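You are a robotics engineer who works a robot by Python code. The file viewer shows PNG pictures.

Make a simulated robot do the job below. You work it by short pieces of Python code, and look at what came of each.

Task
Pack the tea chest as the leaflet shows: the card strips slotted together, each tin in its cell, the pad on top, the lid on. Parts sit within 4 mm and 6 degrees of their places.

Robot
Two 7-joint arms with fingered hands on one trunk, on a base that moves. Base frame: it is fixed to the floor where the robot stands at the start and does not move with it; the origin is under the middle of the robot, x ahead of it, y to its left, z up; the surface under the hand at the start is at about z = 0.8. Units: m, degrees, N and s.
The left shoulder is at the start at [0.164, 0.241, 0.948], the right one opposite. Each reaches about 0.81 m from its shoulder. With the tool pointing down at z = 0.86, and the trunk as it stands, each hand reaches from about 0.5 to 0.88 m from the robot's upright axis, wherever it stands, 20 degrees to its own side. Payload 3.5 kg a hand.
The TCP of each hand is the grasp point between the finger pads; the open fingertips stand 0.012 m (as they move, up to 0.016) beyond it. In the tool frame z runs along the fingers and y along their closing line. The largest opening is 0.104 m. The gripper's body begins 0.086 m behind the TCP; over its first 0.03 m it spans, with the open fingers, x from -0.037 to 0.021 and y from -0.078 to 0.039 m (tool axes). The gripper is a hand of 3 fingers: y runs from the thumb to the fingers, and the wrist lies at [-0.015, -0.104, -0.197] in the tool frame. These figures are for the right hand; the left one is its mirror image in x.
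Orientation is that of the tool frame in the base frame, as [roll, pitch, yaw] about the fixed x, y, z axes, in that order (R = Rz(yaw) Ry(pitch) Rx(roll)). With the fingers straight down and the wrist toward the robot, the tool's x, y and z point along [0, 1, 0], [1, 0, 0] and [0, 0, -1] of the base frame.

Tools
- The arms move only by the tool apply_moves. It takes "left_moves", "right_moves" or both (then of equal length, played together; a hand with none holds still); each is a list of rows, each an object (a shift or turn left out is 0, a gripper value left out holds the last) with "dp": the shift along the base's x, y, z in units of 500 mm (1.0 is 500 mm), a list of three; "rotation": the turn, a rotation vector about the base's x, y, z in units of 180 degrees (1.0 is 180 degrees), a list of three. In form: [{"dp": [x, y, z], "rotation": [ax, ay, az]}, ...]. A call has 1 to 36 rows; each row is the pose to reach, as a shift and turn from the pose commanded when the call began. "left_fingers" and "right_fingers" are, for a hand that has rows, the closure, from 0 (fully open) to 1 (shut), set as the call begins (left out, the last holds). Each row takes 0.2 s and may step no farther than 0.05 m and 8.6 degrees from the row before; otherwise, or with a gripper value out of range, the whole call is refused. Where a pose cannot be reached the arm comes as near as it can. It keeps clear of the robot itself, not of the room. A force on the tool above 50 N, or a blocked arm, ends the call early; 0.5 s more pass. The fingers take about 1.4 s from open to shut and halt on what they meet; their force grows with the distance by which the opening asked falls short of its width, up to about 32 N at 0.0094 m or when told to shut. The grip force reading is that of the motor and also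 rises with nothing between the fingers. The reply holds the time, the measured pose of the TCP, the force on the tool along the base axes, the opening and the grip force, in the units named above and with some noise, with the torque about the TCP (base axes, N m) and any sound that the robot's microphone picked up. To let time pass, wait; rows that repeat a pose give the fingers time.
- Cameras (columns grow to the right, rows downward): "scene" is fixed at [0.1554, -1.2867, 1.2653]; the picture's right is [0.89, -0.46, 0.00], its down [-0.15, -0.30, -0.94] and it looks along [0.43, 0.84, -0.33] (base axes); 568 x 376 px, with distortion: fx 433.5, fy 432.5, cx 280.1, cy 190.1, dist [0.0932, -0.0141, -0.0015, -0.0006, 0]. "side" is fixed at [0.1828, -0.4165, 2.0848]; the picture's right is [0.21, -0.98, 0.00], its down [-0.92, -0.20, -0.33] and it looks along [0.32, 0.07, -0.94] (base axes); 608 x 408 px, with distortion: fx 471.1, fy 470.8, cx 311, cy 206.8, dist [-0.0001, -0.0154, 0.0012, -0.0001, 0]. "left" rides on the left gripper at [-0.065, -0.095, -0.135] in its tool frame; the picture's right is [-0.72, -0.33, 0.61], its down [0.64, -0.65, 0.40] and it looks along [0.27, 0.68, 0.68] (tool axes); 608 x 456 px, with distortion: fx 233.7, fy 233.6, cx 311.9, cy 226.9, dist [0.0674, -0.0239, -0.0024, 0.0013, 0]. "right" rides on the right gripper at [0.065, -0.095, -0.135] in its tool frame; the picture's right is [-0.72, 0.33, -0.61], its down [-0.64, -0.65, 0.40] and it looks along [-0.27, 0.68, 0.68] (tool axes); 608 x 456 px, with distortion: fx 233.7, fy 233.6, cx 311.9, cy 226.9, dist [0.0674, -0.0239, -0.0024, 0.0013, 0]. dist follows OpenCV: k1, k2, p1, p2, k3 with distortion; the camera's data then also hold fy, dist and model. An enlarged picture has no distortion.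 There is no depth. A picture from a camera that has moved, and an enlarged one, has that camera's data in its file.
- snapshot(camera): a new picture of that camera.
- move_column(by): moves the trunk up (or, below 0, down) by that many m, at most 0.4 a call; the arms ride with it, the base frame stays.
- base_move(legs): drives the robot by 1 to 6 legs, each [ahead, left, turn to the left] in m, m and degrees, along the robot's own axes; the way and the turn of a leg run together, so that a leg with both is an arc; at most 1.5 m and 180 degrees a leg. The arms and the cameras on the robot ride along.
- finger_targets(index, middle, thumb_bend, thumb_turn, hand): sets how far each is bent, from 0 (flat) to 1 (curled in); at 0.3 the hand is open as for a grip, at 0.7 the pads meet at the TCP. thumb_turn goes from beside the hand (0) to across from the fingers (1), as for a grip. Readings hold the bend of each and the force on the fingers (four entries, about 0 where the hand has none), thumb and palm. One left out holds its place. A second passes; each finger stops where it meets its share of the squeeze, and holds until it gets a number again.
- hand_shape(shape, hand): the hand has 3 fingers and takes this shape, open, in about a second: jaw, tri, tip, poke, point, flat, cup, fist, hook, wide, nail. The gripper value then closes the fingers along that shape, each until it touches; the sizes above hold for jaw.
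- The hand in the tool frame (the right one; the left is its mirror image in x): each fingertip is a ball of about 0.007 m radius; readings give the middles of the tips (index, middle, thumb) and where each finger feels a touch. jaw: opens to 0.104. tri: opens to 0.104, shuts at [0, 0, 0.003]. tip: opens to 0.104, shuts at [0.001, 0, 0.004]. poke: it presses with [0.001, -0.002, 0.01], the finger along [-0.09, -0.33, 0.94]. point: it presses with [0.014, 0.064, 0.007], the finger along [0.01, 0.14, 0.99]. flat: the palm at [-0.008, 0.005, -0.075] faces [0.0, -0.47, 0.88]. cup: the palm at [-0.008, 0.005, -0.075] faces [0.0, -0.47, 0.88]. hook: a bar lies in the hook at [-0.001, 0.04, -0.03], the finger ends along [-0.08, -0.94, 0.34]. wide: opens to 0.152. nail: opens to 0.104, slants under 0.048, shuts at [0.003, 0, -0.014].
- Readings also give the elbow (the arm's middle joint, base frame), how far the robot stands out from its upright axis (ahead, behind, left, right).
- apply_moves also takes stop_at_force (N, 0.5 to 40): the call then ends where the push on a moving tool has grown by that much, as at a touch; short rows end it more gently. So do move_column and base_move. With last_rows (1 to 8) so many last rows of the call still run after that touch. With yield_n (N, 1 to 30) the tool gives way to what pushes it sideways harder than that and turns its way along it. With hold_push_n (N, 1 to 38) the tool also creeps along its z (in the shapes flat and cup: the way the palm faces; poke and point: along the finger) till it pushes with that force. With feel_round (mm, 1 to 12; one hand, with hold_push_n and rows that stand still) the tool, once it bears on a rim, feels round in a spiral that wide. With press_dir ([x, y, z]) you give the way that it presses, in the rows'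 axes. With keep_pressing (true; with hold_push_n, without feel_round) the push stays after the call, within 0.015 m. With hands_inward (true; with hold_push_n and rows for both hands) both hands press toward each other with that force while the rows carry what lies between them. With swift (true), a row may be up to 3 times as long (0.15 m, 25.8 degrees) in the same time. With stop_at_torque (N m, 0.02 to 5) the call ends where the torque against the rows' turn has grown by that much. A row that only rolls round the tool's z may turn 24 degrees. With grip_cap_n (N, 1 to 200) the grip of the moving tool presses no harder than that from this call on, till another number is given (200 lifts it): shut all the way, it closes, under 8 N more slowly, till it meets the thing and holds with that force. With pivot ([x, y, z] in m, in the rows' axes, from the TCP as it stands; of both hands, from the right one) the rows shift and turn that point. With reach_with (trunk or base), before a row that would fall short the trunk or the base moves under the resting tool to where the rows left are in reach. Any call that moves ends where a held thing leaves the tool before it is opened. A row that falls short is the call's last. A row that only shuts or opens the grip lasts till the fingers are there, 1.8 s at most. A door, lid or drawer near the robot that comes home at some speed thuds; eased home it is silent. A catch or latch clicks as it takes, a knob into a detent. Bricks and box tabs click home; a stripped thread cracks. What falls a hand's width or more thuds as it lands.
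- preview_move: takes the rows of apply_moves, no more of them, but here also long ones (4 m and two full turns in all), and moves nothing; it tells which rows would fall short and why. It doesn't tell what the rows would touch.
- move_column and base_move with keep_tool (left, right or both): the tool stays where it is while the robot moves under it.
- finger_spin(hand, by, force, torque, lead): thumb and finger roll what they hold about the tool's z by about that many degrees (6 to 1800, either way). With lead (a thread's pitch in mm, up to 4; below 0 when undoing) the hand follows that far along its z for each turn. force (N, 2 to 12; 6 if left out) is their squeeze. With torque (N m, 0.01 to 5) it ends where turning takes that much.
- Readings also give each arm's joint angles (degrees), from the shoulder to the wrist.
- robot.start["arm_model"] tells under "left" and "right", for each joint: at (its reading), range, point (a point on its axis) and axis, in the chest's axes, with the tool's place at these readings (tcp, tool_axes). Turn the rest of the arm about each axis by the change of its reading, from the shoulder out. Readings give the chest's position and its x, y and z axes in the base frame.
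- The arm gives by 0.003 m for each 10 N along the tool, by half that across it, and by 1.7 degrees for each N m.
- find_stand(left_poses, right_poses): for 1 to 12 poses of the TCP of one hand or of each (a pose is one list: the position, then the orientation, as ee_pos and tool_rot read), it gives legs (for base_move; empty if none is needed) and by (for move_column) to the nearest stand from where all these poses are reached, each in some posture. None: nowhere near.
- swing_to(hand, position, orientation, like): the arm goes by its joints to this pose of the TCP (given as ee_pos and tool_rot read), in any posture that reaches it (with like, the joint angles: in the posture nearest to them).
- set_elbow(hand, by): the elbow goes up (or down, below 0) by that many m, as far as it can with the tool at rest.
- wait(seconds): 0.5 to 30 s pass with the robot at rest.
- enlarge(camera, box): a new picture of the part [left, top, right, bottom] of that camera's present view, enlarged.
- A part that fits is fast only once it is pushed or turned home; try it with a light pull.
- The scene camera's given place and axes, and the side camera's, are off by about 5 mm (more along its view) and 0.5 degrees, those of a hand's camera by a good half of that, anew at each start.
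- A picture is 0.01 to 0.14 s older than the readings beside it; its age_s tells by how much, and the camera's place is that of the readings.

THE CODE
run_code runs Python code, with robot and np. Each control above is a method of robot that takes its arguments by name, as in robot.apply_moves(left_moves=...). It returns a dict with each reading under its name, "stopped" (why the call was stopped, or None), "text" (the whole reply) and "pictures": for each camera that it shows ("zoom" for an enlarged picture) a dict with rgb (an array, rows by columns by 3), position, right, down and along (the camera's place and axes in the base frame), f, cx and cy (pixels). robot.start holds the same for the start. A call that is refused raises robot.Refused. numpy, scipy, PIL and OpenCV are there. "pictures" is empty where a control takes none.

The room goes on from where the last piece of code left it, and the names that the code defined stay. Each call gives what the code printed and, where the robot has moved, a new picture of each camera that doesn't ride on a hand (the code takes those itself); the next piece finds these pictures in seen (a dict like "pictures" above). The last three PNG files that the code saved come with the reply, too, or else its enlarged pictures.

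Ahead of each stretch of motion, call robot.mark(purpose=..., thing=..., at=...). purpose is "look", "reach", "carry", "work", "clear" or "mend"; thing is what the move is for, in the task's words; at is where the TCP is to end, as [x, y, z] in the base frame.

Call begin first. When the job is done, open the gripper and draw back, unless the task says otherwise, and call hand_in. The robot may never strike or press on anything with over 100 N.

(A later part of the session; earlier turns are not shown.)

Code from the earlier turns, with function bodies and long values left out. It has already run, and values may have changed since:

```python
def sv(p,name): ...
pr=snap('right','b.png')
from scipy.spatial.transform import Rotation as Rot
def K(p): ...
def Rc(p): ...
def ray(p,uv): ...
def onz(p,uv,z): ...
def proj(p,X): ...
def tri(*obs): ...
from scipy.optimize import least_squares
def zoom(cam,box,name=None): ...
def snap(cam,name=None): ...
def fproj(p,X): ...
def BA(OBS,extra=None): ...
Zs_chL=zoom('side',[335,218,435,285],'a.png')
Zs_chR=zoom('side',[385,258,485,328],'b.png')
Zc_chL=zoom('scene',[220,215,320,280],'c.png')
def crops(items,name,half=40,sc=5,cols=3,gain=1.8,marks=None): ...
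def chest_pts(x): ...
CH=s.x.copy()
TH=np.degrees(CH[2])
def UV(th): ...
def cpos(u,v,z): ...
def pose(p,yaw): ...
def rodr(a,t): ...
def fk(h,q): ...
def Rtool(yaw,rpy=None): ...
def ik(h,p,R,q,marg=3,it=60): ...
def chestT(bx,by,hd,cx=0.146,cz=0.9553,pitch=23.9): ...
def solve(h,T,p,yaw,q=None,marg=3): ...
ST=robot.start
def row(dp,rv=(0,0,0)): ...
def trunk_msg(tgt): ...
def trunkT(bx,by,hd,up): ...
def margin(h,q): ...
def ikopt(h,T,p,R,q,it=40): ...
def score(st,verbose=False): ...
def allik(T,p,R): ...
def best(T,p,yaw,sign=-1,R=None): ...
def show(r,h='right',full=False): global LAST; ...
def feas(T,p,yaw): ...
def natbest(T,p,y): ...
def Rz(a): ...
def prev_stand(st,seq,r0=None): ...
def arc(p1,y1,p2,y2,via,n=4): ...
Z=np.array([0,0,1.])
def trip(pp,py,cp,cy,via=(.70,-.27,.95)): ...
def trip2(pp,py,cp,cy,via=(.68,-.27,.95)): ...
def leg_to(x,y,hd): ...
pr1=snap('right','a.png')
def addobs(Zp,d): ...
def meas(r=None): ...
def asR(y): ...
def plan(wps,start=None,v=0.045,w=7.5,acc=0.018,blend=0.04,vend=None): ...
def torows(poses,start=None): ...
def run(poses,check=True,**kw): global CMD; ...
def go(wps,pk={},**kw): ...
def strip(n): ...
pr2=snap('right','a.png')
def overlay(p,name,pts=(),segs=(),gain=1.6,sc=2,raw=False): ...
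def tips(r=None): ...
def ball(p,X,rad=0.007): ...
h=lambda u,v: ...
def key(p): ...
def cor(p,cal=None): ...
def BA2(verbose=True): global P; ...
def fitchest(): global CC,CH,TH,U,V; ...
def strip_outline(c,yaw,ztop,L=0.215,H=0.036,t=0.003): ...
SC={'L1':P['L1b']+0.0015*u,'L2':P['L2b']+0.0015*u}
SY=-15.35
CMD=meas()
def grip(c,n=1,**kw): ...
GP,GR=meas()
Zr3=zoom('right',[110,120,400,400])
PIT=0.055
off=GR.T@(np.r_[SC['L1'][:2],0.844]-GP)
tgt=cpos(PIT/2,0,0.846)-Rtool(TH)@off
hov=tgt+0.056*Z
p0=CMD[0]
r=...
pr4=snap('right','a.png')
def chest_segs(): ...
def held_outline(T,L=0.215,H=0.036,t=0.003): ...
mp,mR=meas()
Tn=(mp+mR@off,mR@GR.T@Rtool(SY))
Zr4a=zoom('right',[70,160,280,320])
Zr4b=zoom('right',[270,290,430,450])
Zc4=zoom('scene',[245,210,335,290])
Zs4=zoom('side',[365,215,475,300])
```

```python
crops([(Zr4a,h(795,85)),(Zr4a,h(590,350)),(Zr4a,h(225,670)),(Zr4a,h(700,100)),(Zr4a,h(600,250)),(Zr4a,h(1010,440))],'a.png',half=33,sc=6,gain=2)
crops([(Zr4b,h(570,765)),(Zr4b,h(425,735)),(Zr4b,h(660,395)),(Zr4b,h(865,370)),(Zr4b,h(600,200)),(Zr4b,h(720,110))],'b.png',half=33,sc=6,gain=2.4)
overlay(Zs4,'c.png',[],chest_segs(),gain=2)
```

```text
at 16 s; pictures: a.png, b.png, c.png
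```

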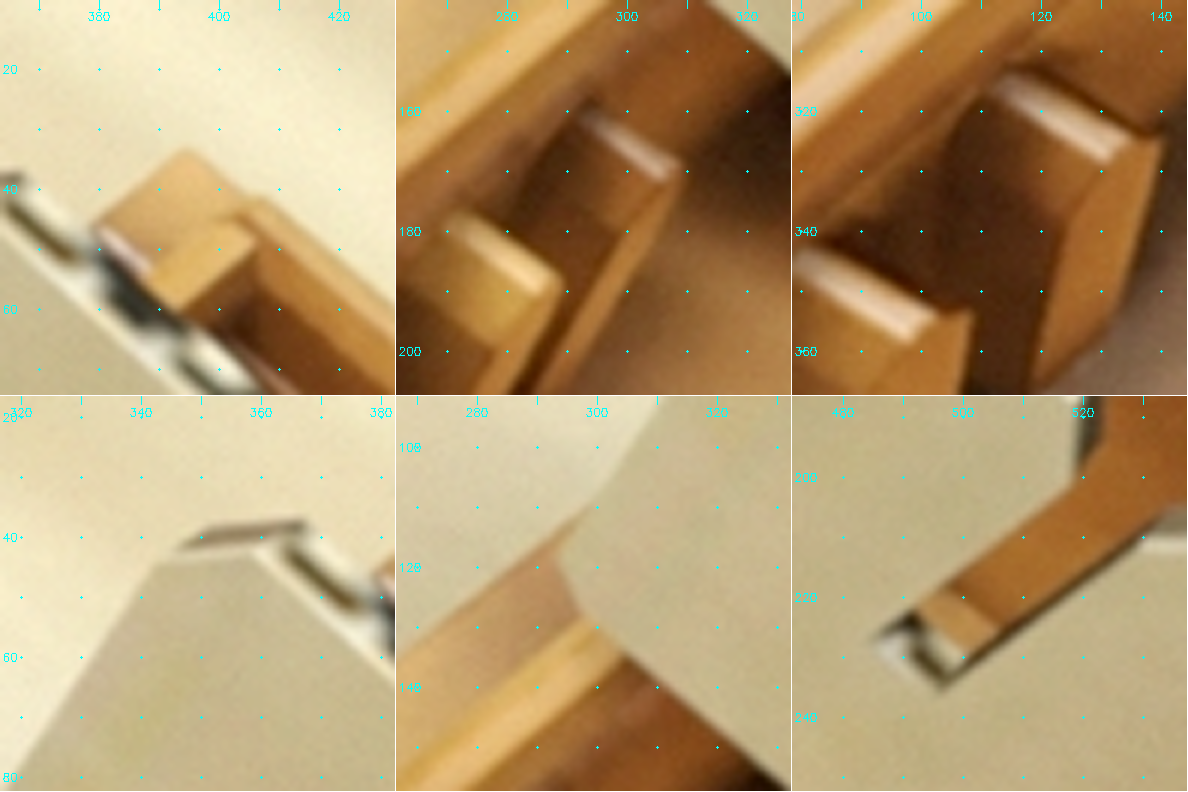

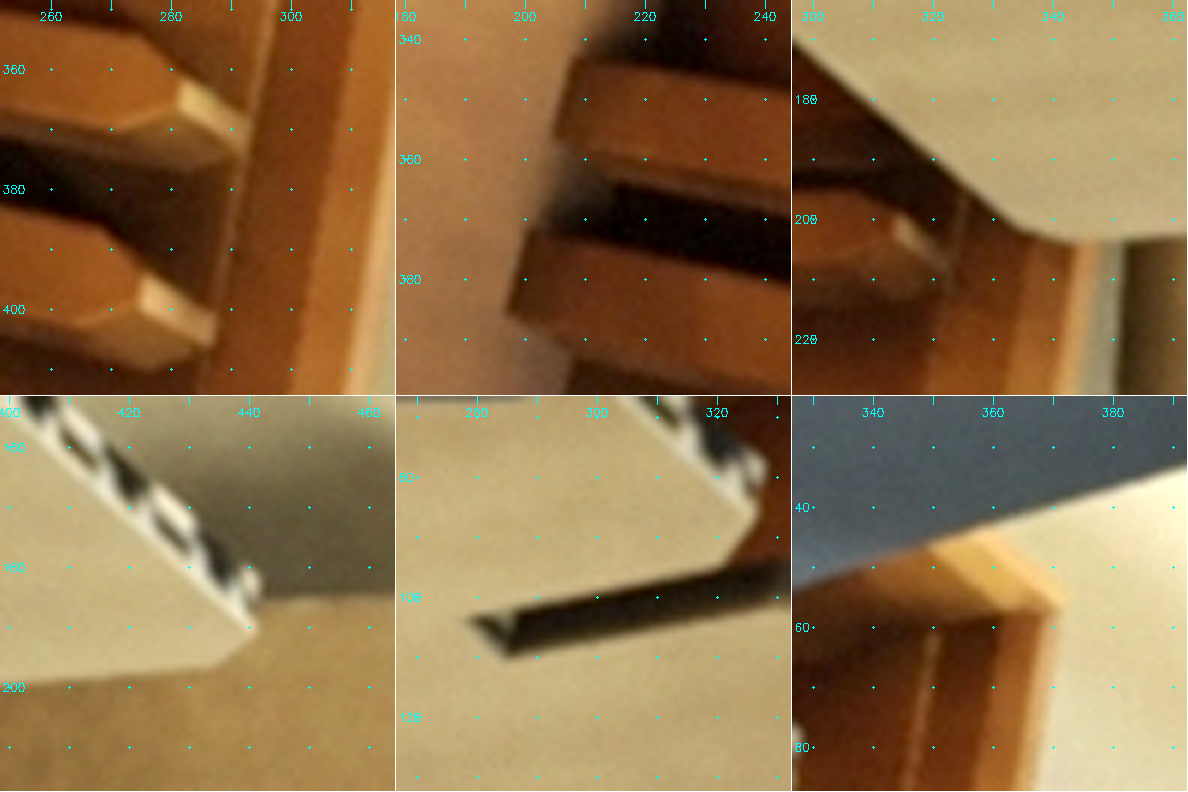

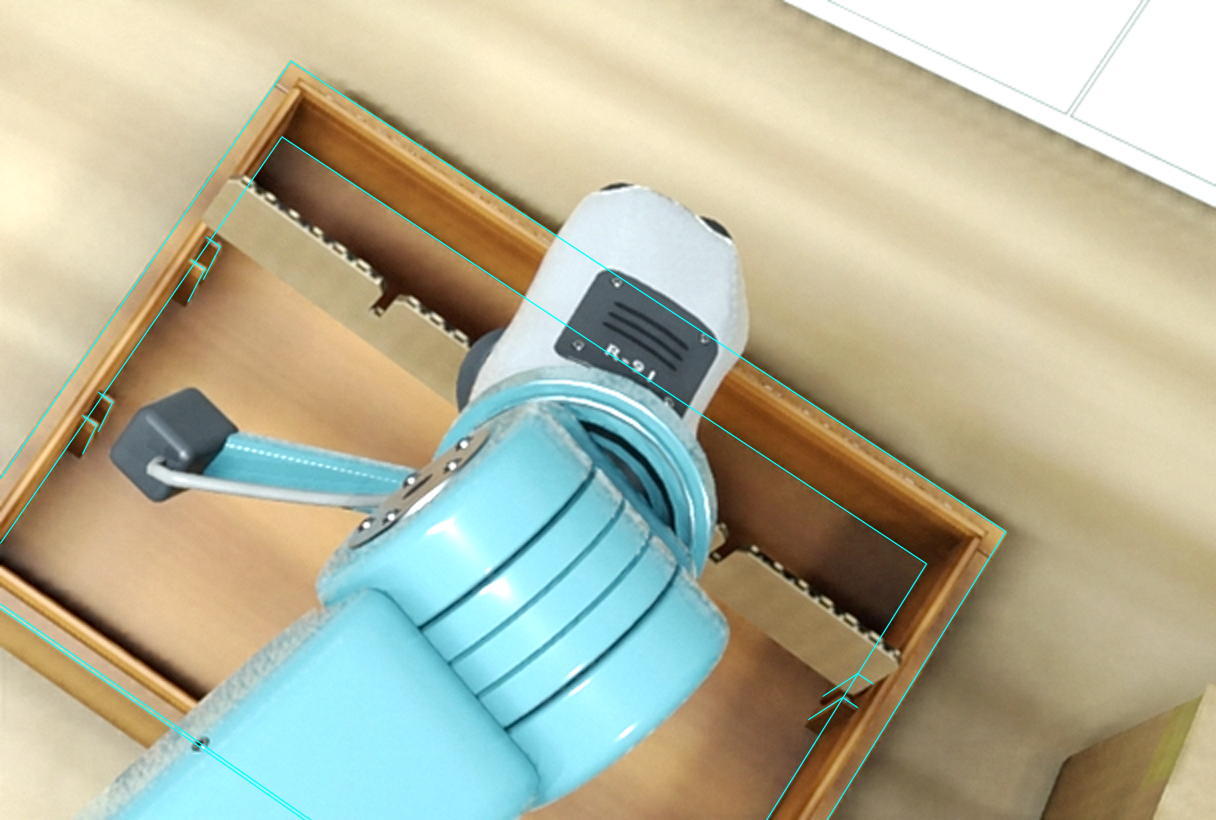

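```python
addobs(Zr4a,dict(gL_bb=(307,169.8),gL_bf=(286.7,188.7),gL_fb=(133,327),gL_ff=(100.3,356.2),cw_bl=(394.5,33)))
addobs(Zr4b,dict(gR_bf=(313.8,201)))
addobs(Zc_chL,dict(gL_ff=(198,131),gL_fb=(219,130.5),gL_bf=(342.5,127),gL_bb=(363.5,126.5)))
addobs(Zs_chL,dict(gL_bb=(271,138),gL_bf=(262,151))); addobs(Zs_chR,dict(gR_bf=(358,171.5)))
BA2()
_old=chest_pts
def chest_pts(x):
    cx,cy,th,A,B,a,b,zw,zl,zf,zt,lip,g,gs,gl,zg=x
    U_,V_=UV(np.degrees(th)); f=lambda u,v,z: np.array([cx,cy,z])+u*U_+v*V_
    return _old(x)+[(Zr4a,(307,169.8),f(g+gs,a-gl,zg)),(Zr4a,(286.7,188.7),f(g-gs,a-gl,zg)),(Zr4a,(133,327),f(-g+gs,a-gl,zg)),(Zr4a,(100.3,356.2),f(-g-gs,a-gl,zg)),(Zr4a,(394.5,33),f(B,A,zw)),
      (Zr4b,(281.5,364),f(-g+gs,-a+gl,zg)),(Zr4b,(275.2,396.5),f(-g-gs,-a+gl,zg)),(Zr4b,(313.8,201),f(g-gs,-a+gl,zg)),(Zr4b,(206.3,350),f(-g+gs,-a+gl,zf)),(Zr4b,(199,379),f(-g-gs,-a+gl,zf))]
fitchest()
print([(p['cam'],np.round(fproj(cor(p),X)-uv,1).tolist()) for p,uv,X in chest_pts(CH)])
crops([(Zs4,h(230,200)),(Zs4,h(385,300)),(Zs4,h(880,665)),(Zc4,h(565,500)),(Zc4,h(555,580)),(Zc4,h(525,60))],'a.png',half=33,sc=6,gain=2)
```

```text
side [-1.8 -2.8 -3.5] [-0.01 -0.21 -0.11] sd [2.7 2.8 1.8] [0.12 0.12 0.05]
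scene [-1.3  3.4  7.1] [-0.15 -0.37  0.02] sd [1.8 2.3 2.6] [0.09 0.08 0.19]
left [ 0.6  1.1 -2.1] [0.15 0.07 0.42] sd [1.3 1.4 1.1] [0.13 0.13 0.11]
right [-0.5 -2.6 -3.3] [0.31 0.2  0.03] sd [0.7 0.6 0.8] [0.1  0.11 0.08]
nui [[0.01, 0.02, -0.01, 0.02, 0.01, 0.06], [-0.06, 0.02, -0.13, -0.01, -0.04, 0.03], [0.03, -0.09, -0.01, 0.02, 0.01, 0.01], [0.22, 0.09, 0.13, 0.02, 0.11, -0.04], [-0.21, -0.08, -0.02, 0.02, -0.05, 0.01]]
rms 1.0122472810497247 known [[-0.8, 0.6], [-0.8, -1.0], [0.1, -1.9], [1.3, 0.4]]
big [('blue_far', 'side', [-2.0, 3.3]), ('blue_far', 'left', [-1.8, -2.7]), ('green_near', 'side', [-0.3, -3.6]), ('black_l', 'side', [-2.3, -1.2]), ('L1r', 'right', [0.8, 3.8]), ('L2r', 'right', [0.9, 2.6]), ('S1r', 'right', [-0.0, 5.8]), ('S2r', 'left', [-1.4, -3.4]), ('S2r', 'side', [-6.5, -0.7]), ('S2r', 'right', [-1.2, 3.0]), ('S3r', 'left', [-2.7, -2.1]), ('S3r', 'right', [-0.4, 5.0]), ('S3r', 'side', [-4.4, 0.5]), ('red_far', 'right', [-2.6, 1.3]), ('red_far', 'scene', [3.2, -0.1])]
cx 0.4831; cy -0.6048; th -23.4066; A 0.1173; B 0.0900; a 0.1086; b 0.0814; zw 0.8455; zl 0.8531; zf 0.8098; zt 0.8013; lip 0.0034; g 0.0275; gs 0.0040; gl 0.0052; zg 0.8459 rms 0.8800214516367294
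[('side', [-0.3, -1.0]), ('scene', [-0.3, -0.4]), ('side', [-1.1, -1.1]), ('scene', [0.5, 0.5]), ('side', [-1.2, -1.6]), ('side', [-0.9, -1.1]), ('side', [-1.0, -0.4]), ('side', [-0.9, -0.9]), ('side', [-1.3, -1.0]), ('scene', [0.5, -0.0]), ('scene', [-1.1, 0.3]), ('scene', [-0.6, 0.2]), ('side', [0.5, -1.4]), ('scene', [-1.3, 0.2]), ('side', [0.3, -1.7]), ('scene', [0.0, 1.0]), ('side', [0.9, -0.6]), ('side', [0.2, -0.7]), ('scene', [0.7, 1.3]), ('scene', [0.6, 1.2]), ('scene', [-0.1, 1.0]), ('scene', [-0.4, 0.8]), ('scene', [0.7, 0.3]), ('scene', [0.3, 0.2]), ('scene', [0.6, 0.3]), ('scene', [0.1, 0.1]), ('side', [0.6, 0.5]), ('side', [-0.1, 1.4]), ('side', [-2.4, 0.1]), ('side', [-1.4, -1.0]), ('right', [0.4, 0.6]), ('right', [-0.0, 0.3]), ('right', [-0.1, -0.1]), ('right', [-0.3, 0.2]), ('right', [0.1, -0.2]), ('right', [2.1, 0.7]), ('right', [2.0, 1.2]), ('right', [1.6, -0.1]), ('right', [0.8, 0.6]), ('right', [0.5, 0.6])]
at 16 s; pictures: a.png
```

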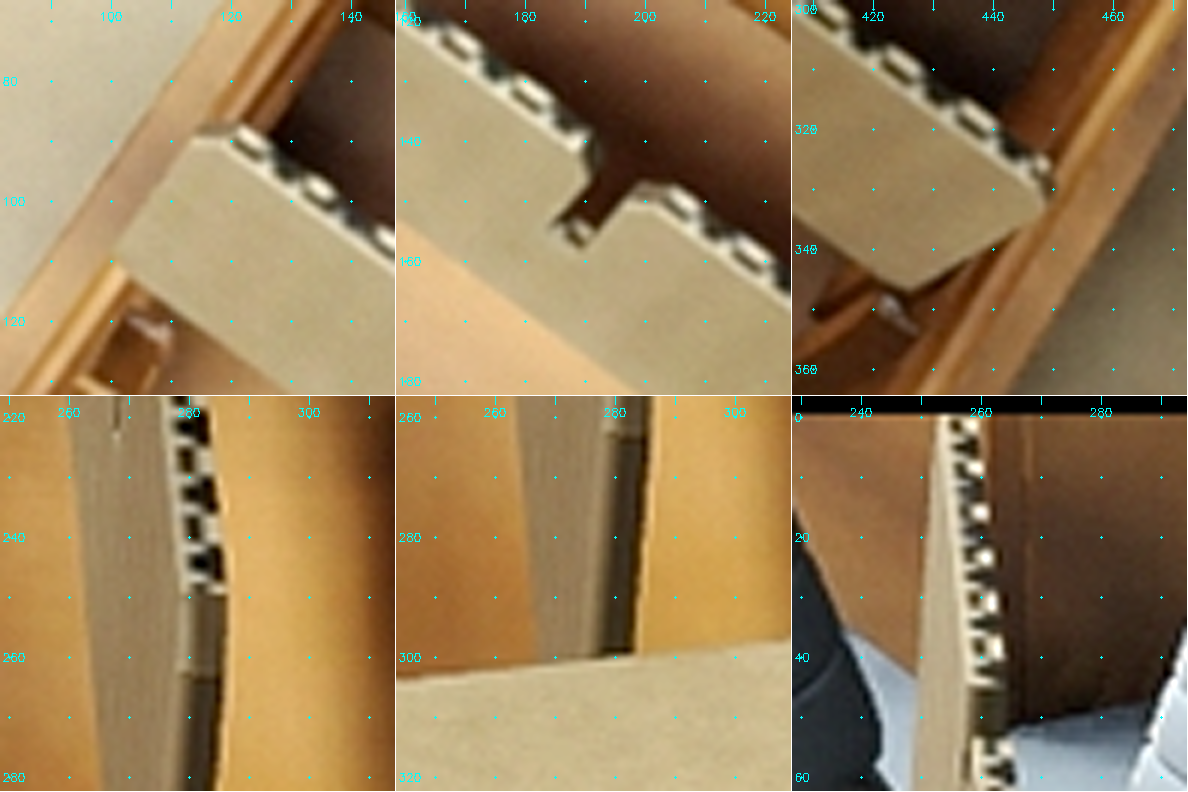

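```python
def fit_strip(T0,pts,lines,dims,free=(),verbose=True):
    """pts: (pic,uv,fn(d)->xyz); lines: (pic,uv,fn(d)->(xyz,xyz))"""
    qs={id(o[0]):cor(o[0]) for o in pts+lines}
    def unp(x):
        d=dict(dims); d.update(zip(free,x[6:])); return (T0[0]+x[:3],Rot.from_rotvec(x[3:6]).as_matrix()@T0[1]),d
    def res(x):
        (o,R),d=unp(x); r=[]
        for p,uv,fn in pts: r+=list(fproj(qs[id(p)],o+R@np.array(fn(d)))-uv)
        for p,uv,fn in lines:
            a,b=[fproj(qs[id(p)],o+R@np.array(z)) for z in fn(d)]; e=(b-a)/np.linalg.norm(b-a); r.append(e[0]*(uv[1]-a[1])-e[1]*(uv[0]-a[0]))
        return np.array(r)
    s=least_squares(res,np.r_[np.zeros(6),[dims[k] for k in free]],x_scale=0.003,loss='soft_l1')
    T,d=unp(s.x)
    if verbose: print('res',np.round(s.fun,1).tolist()); print({k:round(float(v),4) for k,v in d.items()})
    return T,d
DL=dict(L=.2135,H=.036,c=.003,p=.055,sd=.018,sw=.0036,t=.003)
A1=lambda s:(lambda d:(s*(d['L']/2-d['c']),-d['t']/2,0)); A2=lambda s:(lambda d:(s*d['L']/2,-d['t']/2,d['c']))
A3=lambda s:(lambda d:(s*d['L']/2,-d['t']/2,d['H']-d['c'])); A4=lambda s:(lambda d:(s*(d['L']/2-d['c']),-d['t']/2,d['H']))
SB=lambda s,e:(lambda d:(s*d['p']+e*d['sw']/2,-d['t']/2,d['sd']))
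BK=lambda f:(lambda d:np.array(f(d))*[1,-1,1])
LN=lambda f,g:(lambda d:(f(d),g(d)))
pts=[(Zr4a,(359,43),A1(1)),(Zr4a,(343.5,44),A2(1)),(Zr4a,(293,117),A3(1)),(Zr4a,(297.5,129),A4(1)),(Zr4a,(484.5,227),SB(1,1)),(Zr4a,(496.5,235.5),SB(1,-1)),
 (Zr4b,(442,190.5),A1(-1)),(Zr4b,(434,196.5),A2(-1)),(Zr4b,(344,204),A3(-1)),(Zr4b,(333.5,201.5),A4(-1)),(Zr4b,(278.5,104),SB(-1,1)),(Zr4b,(285,110),SB(-1,-1)),
 (Zs4,(119,90),A1(1)),(Zs4,(113,90),A2(1)),(Zs4,(101,110.5),A4(1)),(Zs4,(184,154.5),SB(1,1)),(Zs4,(189.5,158.5),SB(1,-1)),(Zs4,(448.5,332),A1(-1)),(Zs4,(425,346.8),A4(-1)),
 (Zc4,(278.5,249.5),A1(-1)),(Zc4,(286.3,249.5),BK(A1(-1))),(Zc4,(278,262.5),A2(-1)),(Zc4,(285.8,262.3),BK(A2(-1)))]
lines=[(Zc4,(275.7,299),LN(A2(-1),A3(-1))),(Zc4,(283.3,299),LN(BK(A2(-1)),BK(A3(-1)))),(Zc4,(260.5,220),LN(A4(1),A4(-1))),(Zc4,(266.8,300),LN(A4(1),A4(-1))),(Zc4,(254,2),LN(A1(1),A1(-1))),(Zc4,(257.7,44),LN(A1(1),A1(-1)))]
Tf,DL=fit_strip(Tn,pts,lines,DL,free=('L','H','c','p','sd','sw','t'))
def report(T,goal):
    o,R=T; og,Rg=goal; print('offset in goal axes (x along, y across, z down) mm',np.round(Rg.T@(o-og)*1000,2),'rot',np.round(np.degrees(Rot.from_matrix(Rg.T@R).as_rotvec()),2))
goal=(cpos(CH[12],0,CH[9]+DL['H']),Rtool(TH)); report(Tf,goal)
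Th,_=fit_strip(Tn,pts[:12],[],DL); report(Th,goal)
```

```text
res [-1.0, -0.5, -0.1, -3.9, 0.2, 0.4, 1.3, 0.9, 0.7, -0.4, -0.9, 0.1, -0.5, 1.0, 4.7, 0.3, 0.8, 0.7, -0.1, -0.5, -0.6, -0.6, 0.6, -0.0, -0.4, 0.9, 0.6, -0.6, 2.2, 1.9, -0.1, 0.4, -0.4, 0.2, -2.4, -2.6, -4.7, -2.7, 0.3, 2.1, -0.1, 2.4, 0.6, -0.4, 0.3, 0.0, -0.1, -0.3, -0.5, 0.1, -0.3, 0.2]
{'L': 0.2161, 'H': 0.0403, 'c': 0.0027, 'p': 0.0549, 'sd': 0.0198, 'sw': 0.0035, 't': 0.0027}
offset in goal axes (x along, y across, z down) mm [  1.69   1.71 -51.08] rot [3.64 2.79 1.58]
res [-0.6, -0.3, 0.2, -3.7, -0.2, 0.5, 0.9, 1.0, 1.0, 0.1, -0.6, 0.6, -1.1, 0.6, 4.1, -0.1, 0.2, 0.3, -0.8, -0.8, -0.7, -0.5, 0.4, 0.1]
{'L': 0.2161, 'H': 0.0403, 'c': 0.0027, 'p': 0.0549, 'sd': 0.0198, 'sw': 0.0035, 't': 0.0027}
offset in goal axes (x along, y across, z down) mm [  1.52   1.67 -51.12] rot [3.72 2.99 1.44]
at 16 s; pictures: none, as the robot has not moved
```

```python
A2=lambda s:(lambda d:(s*d['L']/2,-d['t']/2,d['cz'])); A3=lambda s:(lambda d:(s*d['L']/2,-d['t']/2,d['H']-d['cz']))
DL['cz']=0.004
pts=[(Zr4a,(359,43),A1(1)),(Zr4a,(343.5,44),A2(1)),(Zr4a,(293,117),A3(1)),(Zr4a,(297.5,129),A4(1)),(Zr4a,(484.5,227),SB(1,1)),(Zr4a,(496.5,235.5),SB(1,-1)),
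 (Zr4b,(442,190.5),A1(-1)),(Zr4b,(434,196.5),A2(-1)),(Zr4b,(344,204),A3(-1)),(Zr4b,(333.5,201.5),A4(-1)),(Zr4b,(278.5,104),SB(-1,1)),(Zr4b,(285,110),SB(-1,-1)),
 (Zs4,(119,90),A1(1)),(Zs4,(113,90),A2(1)),(Zs4,(101,110.5),A4(1)),(Zs4,(184,154.5),SB(1,1)),(Zs4,(189.5,158.5),SB(1,-1)),(Zs4,(448.5,332),A1(-1)),(Zs4,(425,346.8),A4(-1)),
 (Zc4,(278.5,249.5),A1(-1)),(Zc4,(286.3,249.5),BK(A1(-1))),(Zc4,(278,262.5),A2(-1)),(Zc4,(285.8,262.3),BK(A2(-1)))]
lines=[(Zc4,(275.7,299),LN(A2(-1),A3(-1))),(Zc4,(283.3,299),LN(BK(A2(-1)),BK(A3(-1)))),(Zc4,(260.5,220),LN(A4(1),A4(-1))),(Zc4,(266.8,300),LN(A4(1),A4(-1))),(Zc4,(254,2),LN(A1(1),A1(-1))),(Zc4,(257.7,44),LN(A1(1),A1(-1)))]
Tf,DL=fit_strip(Tn,pts,lines,DL,free=('L','H','c','cz','p','sd','sw','t'))
goal=(cpos(CH[12],0,CH[9]+DL['H']),Rtool(TH)); report(Tf,goal)
Th,_=fit_strip(Tn,pts[:12],[],DL,free=('H','sd')); report(Th,goal)
def outline(T,d,short=False):
    o,R=T; f=lambda x:o+R@np.array(x)
    return [[f(g(d)) for g in (A1(1),A1(-1),A2(-1),A3(-1),A4(-1),A4(1),A3(1),A2(1),A1(1))],[f(BK(g)(d)) for g in (A2(1),A1(1),A1(-1),A2(-1),A3(-1))]]
overlay(Zr4a,'a.png',[],outline(Tf,DL)+chest_segs()[2:],gain=2)
Zc4b=zoom('scene',[255,195,325,285]); overlay(Zc4b,'b.png',[],outline(Tf,DL)+chest_segs()[2:],gain=2,sc=3)
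```

```text
res [-1.6, -1.7, -0.0, -0.6, 2.3, 0.3, 0.3, 1.0, 0.6, -0.5, -1.0, 0.0, 0.5, 1.1, 1.7, -0.3, 1.7, -0.1, -0.5, -0.1, -0.7, -0.8, 0.5, -0.2, -0.6, 0.6, 0.8, 0.3, 1.8, 1.8, -0.2, 0.3, -0.4, 0.1, -2.3, -2.7, -4.9, -2.5, 0.0, 1.3, 0.1, 1.5, 0.1, 0.1, 0.2, 0.5, -0.6, -0.4, -0.7, -0.2, -0.2, 0.3]
{'L': 0.2151, 'H': 0.0407, 'c': 0.0021, 'p': 0.0548, 'sd': 0.02, 'sw': 0.0035, 't': 0.0028, 'cz': 0.0036}
offset in goal axes (x along, y across, z down) mm [  1.81   1.76 -50.84] rot [3.66 2.73 1.61]
res [-1.1, -1.2, 0.2, -0.2, 1.7, -0.0, -0.5, 0.8, 1.2, 0.1, -0.4, 0.6, -1.0, 0.8, 0.2, -0.6, 1.4, -0.0, -0.8, 0.0, -0.6, -0.4, 0.5, 0.2]
{'L': 0.2151, 'H': 0.0402, 'c': 0.0021, 'p': 0.0548, 'sd': 0.0197, 'sw': 0.0035, 't': 0.0028, 'cz': 0.0036}
offset in goal axes (x along, y across, z down) mm [  1.58   1.69 -50.74] rot [4.08 3.04 1.42]
at 16 s; pictures: a.png, b.png
```

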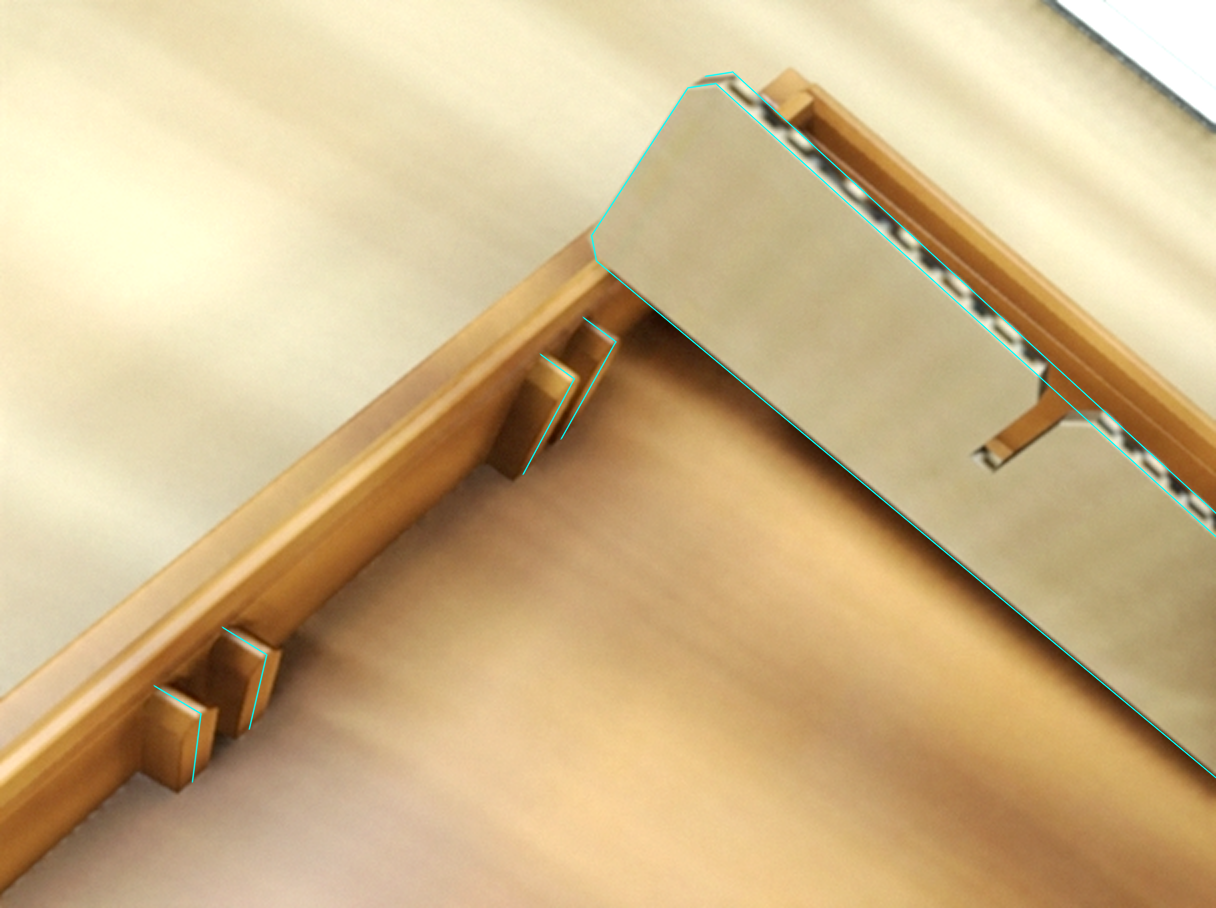

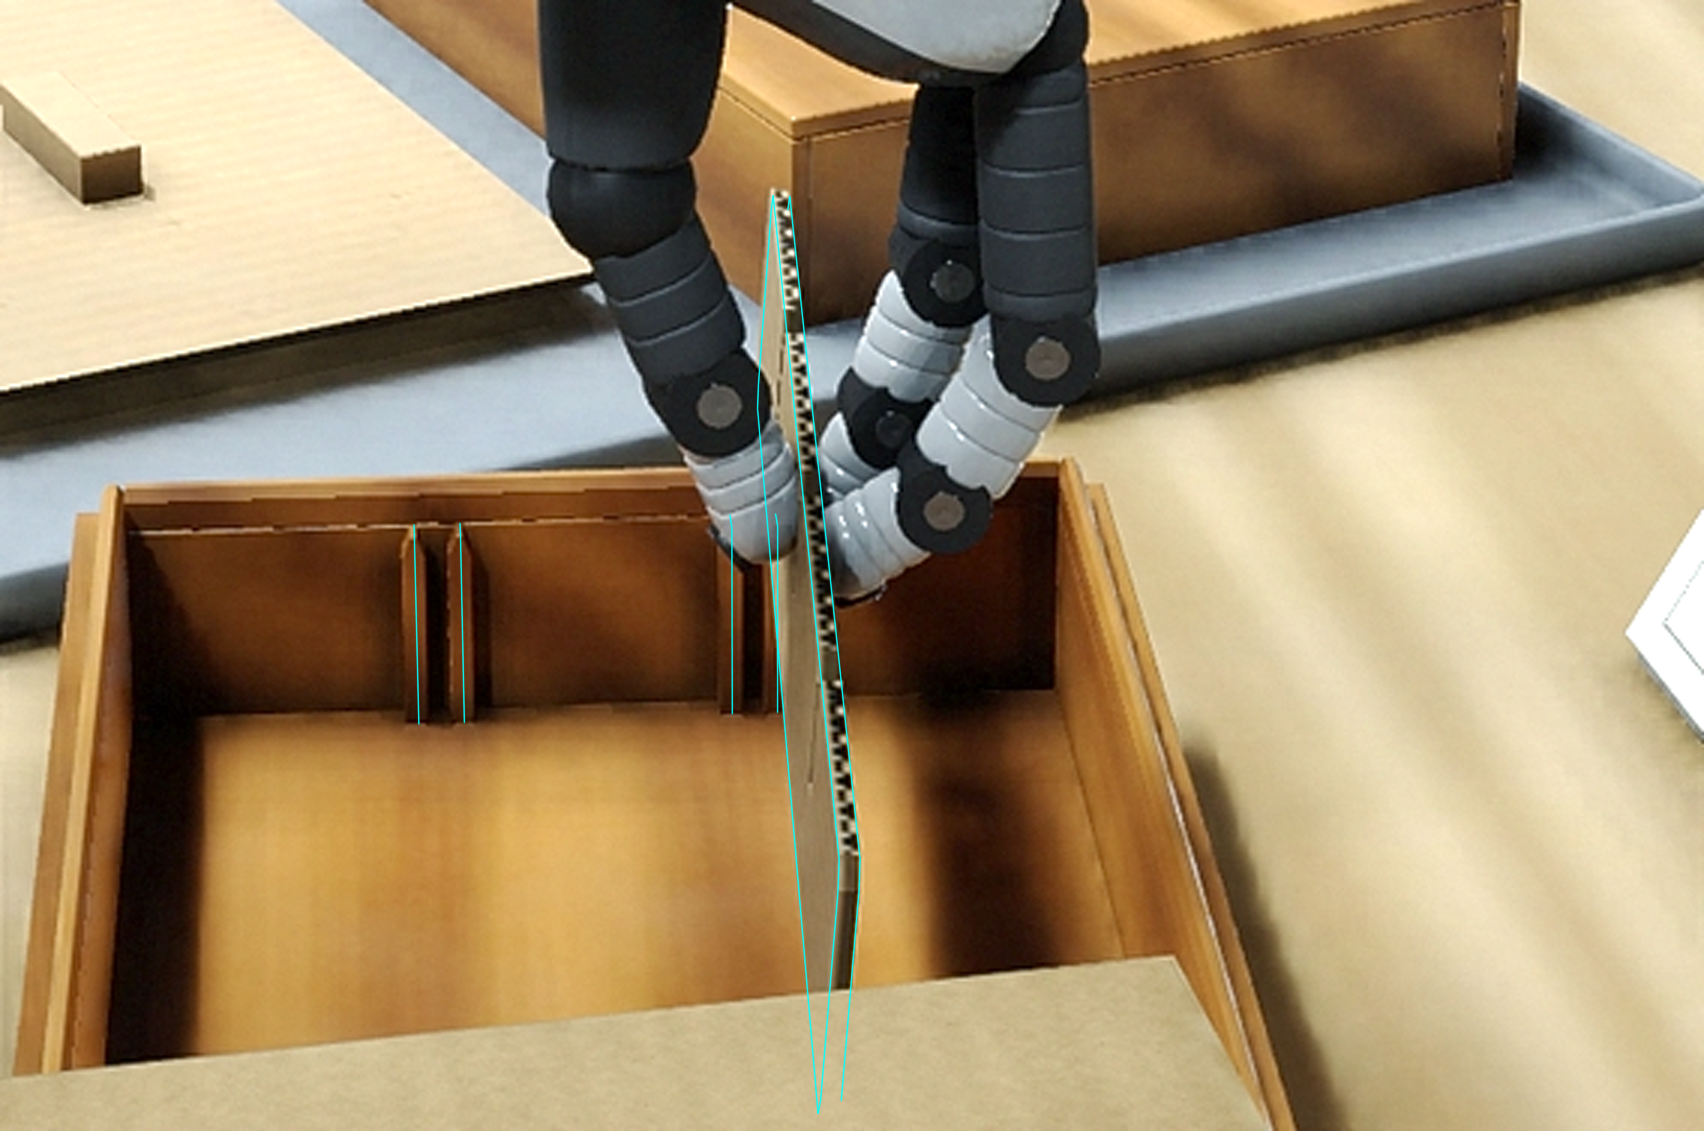

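```python
def inhand(T,r=None):
    mp,mR=meas(r); return mR.T@(T[0]-mp),mR.T@T[1]
def tool_for(H,goal,dz=0.):
    Rt=goal[1]@H[1].T; return goal[0]+dz*Z-Rt@H[0],Rt
def held(H,r=None):
    mp,mR=meas(r); return mp+mR@H[0],mR@H[1]
HH=inhand(Tf); print(HH[0],np.degrees(Rot.from_matrix(HH[1]).as_rotvec()))
CMD=meas()
p,R=tool_for(HH,goal,0.0465)
r=go([(p,R)],pk=dict(v=0.012,w=2.2,acc=0.006))
report(held(HH),goal)
Zr5a=zoom('right',[70,160,280,320]); Zr5b=zoom('right',[270,290,430,450]); Zc5=zoom('scene',[255,195,325,285])
overlay(Zr5a,'a.png',[],outline(held(HH),DL)+chest_segs()[2:],gain=2);overlay(Zr5b,'b.png',[],outline(held(HH),DL)+chest_segs()[2:],gain=2);overlay(Zc5,'c.png',[],outline(held(HH),DL)+chest_segs()[2:],gain=2)
```

```text
[-0.0058  0.0012 -0.0047] [3.5633 2.8181 1.3071]
t 17.6 stop: None | pos [0.5105, -0.6111, 0.8932] rot [176.2, 2.8, 67.8] F [1.0, 0.3, -0.5] w 0.0001 gf 15.0 q [119, 129, -106, 73, 88, -46, -19]
   err mm [ 0.9 -0.9  1.3] deg [-0.05 -0.27  0.  ] rows 4 | ["right joints allow a turn about the tool's z of: [130.0, -40.0]"]
offset in goal axes (x along, y across, z down) mm [ -0.51   1.17 -47.79] rot [-0.26  0.06 -0.  ]
at 18 s; pictures: scene, side, a.png, b.png, c.png
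```

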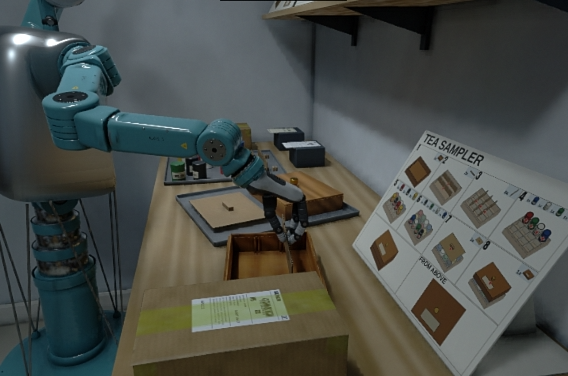

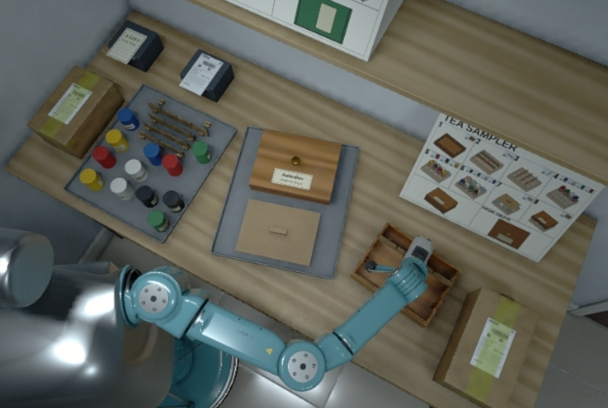

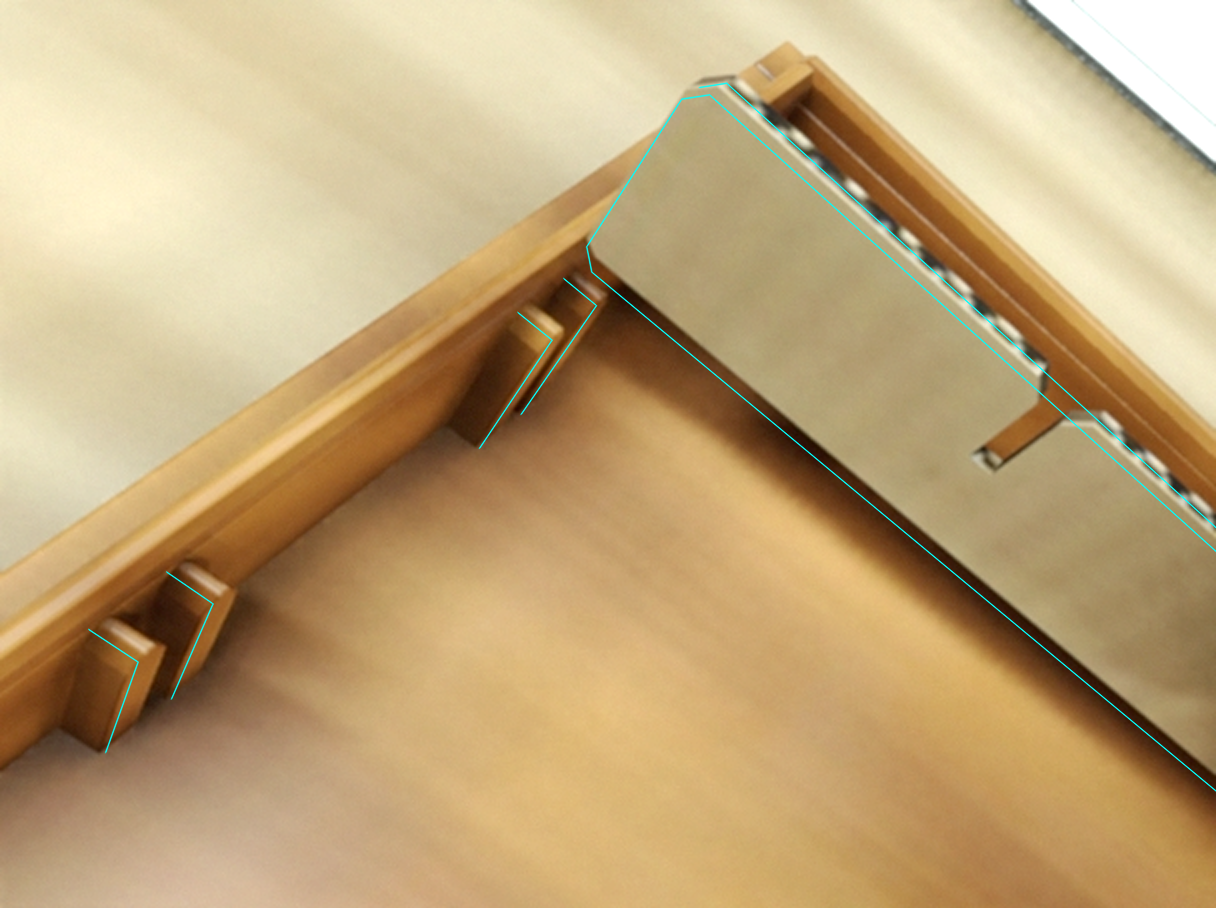

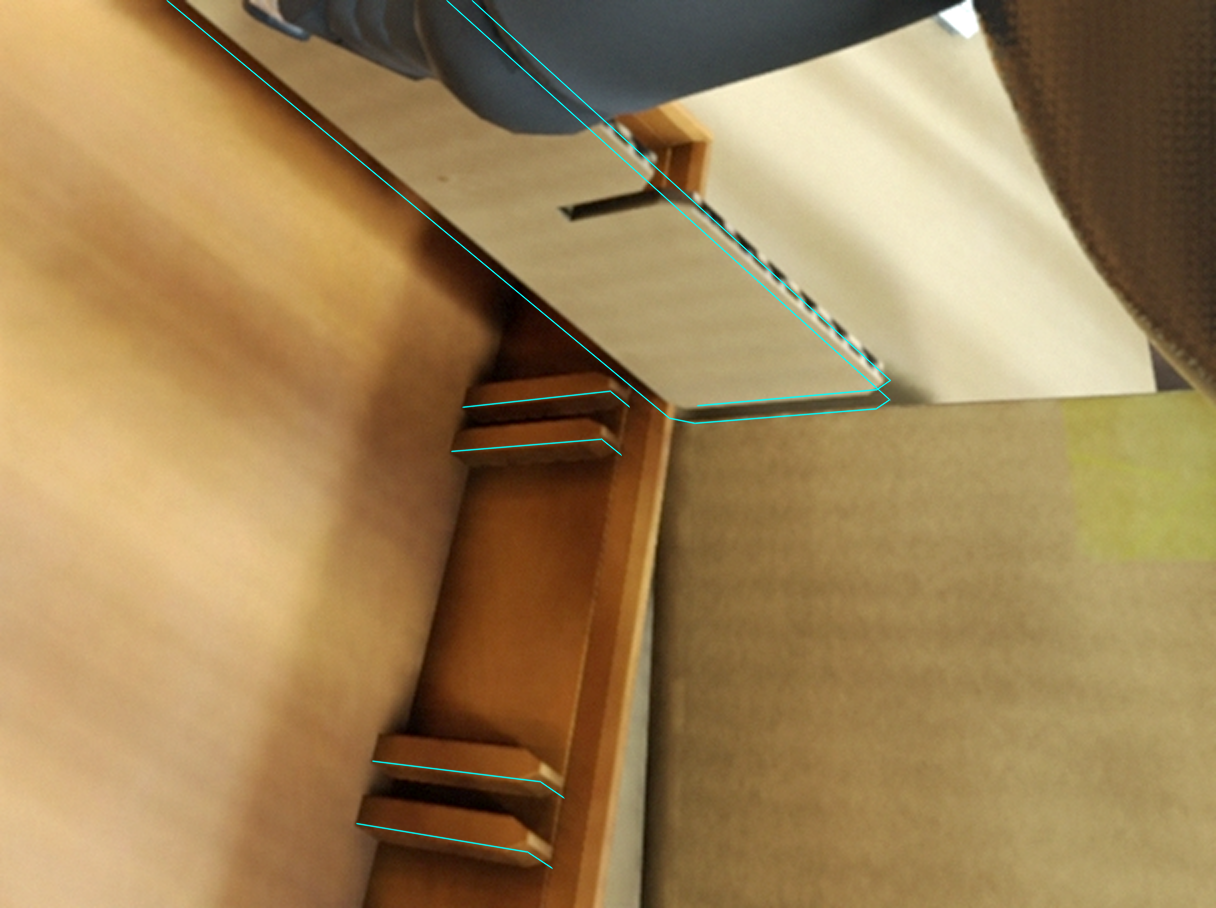

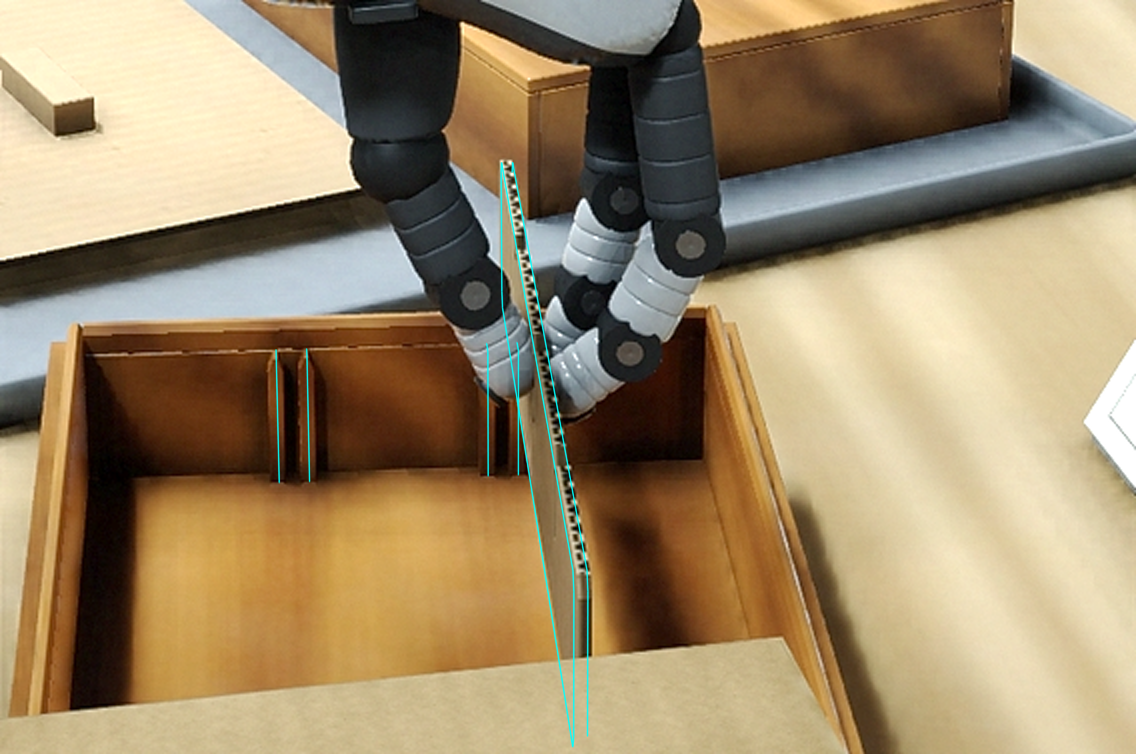

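```python
r=robot.snapshot(camera='right'); print(r['text']); print(r.keys())
def mount(p,r):
    mp,mR=meas(r); return mR.T@(p['position']-mp), mR.T@Rc(p).T
print(mount(pr,ST)[0],mount(Zr5a,LAST)[0]); 
M0=mount(pr,ST)[1]
print(np.degrees(Rot.from_matrix(mount(Zr5a,LAST)[1]@M0.T).as_rotvec()))
print(M0.T)
for i in range(3):
    p=snap('right'); print(p['position'],p['age_s'])
```

```text
taken
dict_keys(['stopped', 'text', 'taken', 'pictures'])
[ 0.0637 -0.0932 -0.1339] [ 0.064  -0.0927 -0.1344]
[ 0.0049  0.3882 -0.1859]
[[-0.717   0.326  -0.6161]
 [-0.6422 -0.6525  0.4022]
 [-0.2708  0.6841  0.6772]]
[ 0.4431 -0.5078  1.0179] 0.039
[ 0.4431 -0.5078  1.0179] 0.039
[ 0.4431 -0.5078  1.0179] 0.039
at 18 s; pictures: none, as the robot has not moved
```

```python
RD=[(pr,ST['right_ee_pos'],ST['right_tool_rot']),(pr1,[0.6467,-0.0954,1.0729],[179.9,0,108.1]),(pr2,[0.8396,0.1365,0.8843],[-179.8,0,74.4]),(Zr3,[0.8392,0.138,0.839],[179.8,0.1,74.5]),(pr4,[0.5119,-0.6089,0.8966],[-179.9,0.1,66.3]),(Zr5a,LAST['right_ee_pos'],LAST['right_tool_rot'])]
for p,a,b in RD:
    m=mount(p,{'right_ee_pos':a,'right_tool_rot':b}); print(m[0]*1000,np.degrees(Rot.from_matrix(m[1]@M0.T).as_rotvec()),p['age_s'])
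def fkq(r):
    c=np.array(r['chest position']); Rch=np.array(r['chest axes']).T; x,R,_,_=fk('right',np.radians(r['right_joint angles'])); return c+Rch@x,Rch@R
x,R=fkq(LAST); print((x-meas()[0])*1000,np.degrees(Rot.from_matrix(R@meas()[1].T).as_rotvec()))
print(seen['side'].keys())
r=robot.preview_move(right_moves=[row([0,0,0])]); print(r['text'], tips())
```

```text
[  63.7338  -93.2    -133.889 ] [ 0. -0.  0.] 0.029
[  63.6367  -95.3258 -133.2666] [ 0.0732  0.1921 -0.0839] 0.04
[  62.7124  -94.915  -134.8695] [0.0682 0.1474 0.07  ] 0.048
[  63.5795  -94.2279 -134.7409] [-0.0596  0.2089  0.1831] 0.045
[  64.2961  -94.3059 -134.148 ] [ 0.0291  0.1474 -0.0276] 0.023
[  64.0006  -92.7299 -134.4203] [ 0.0049  0.3882 -0.1859] 0.039
[ 0.2947  0.5673 -0.3804] [ 0.1423 -0.0827  0.1416]
dict_keys(['position', 'right', 'down', 'along', 'f', 'cx', 'cy', 'fy', 'dist', 'model', 'age_s', 'rgb'])
every row is in reach
right fingertips at the last pose, as now bent (base frame): [[0.516, -0.608, 0.888], [0.511, -0.624, 0.889], [0.503, -0.609, 0.888]] [[ 0.5168 -0.6087  0.8894]
 [ 0.5126 -0.6237  0.8902]
 [ 0.5038 -0.6091  0.8897]]
at 18 s; pictures: scene, side
```

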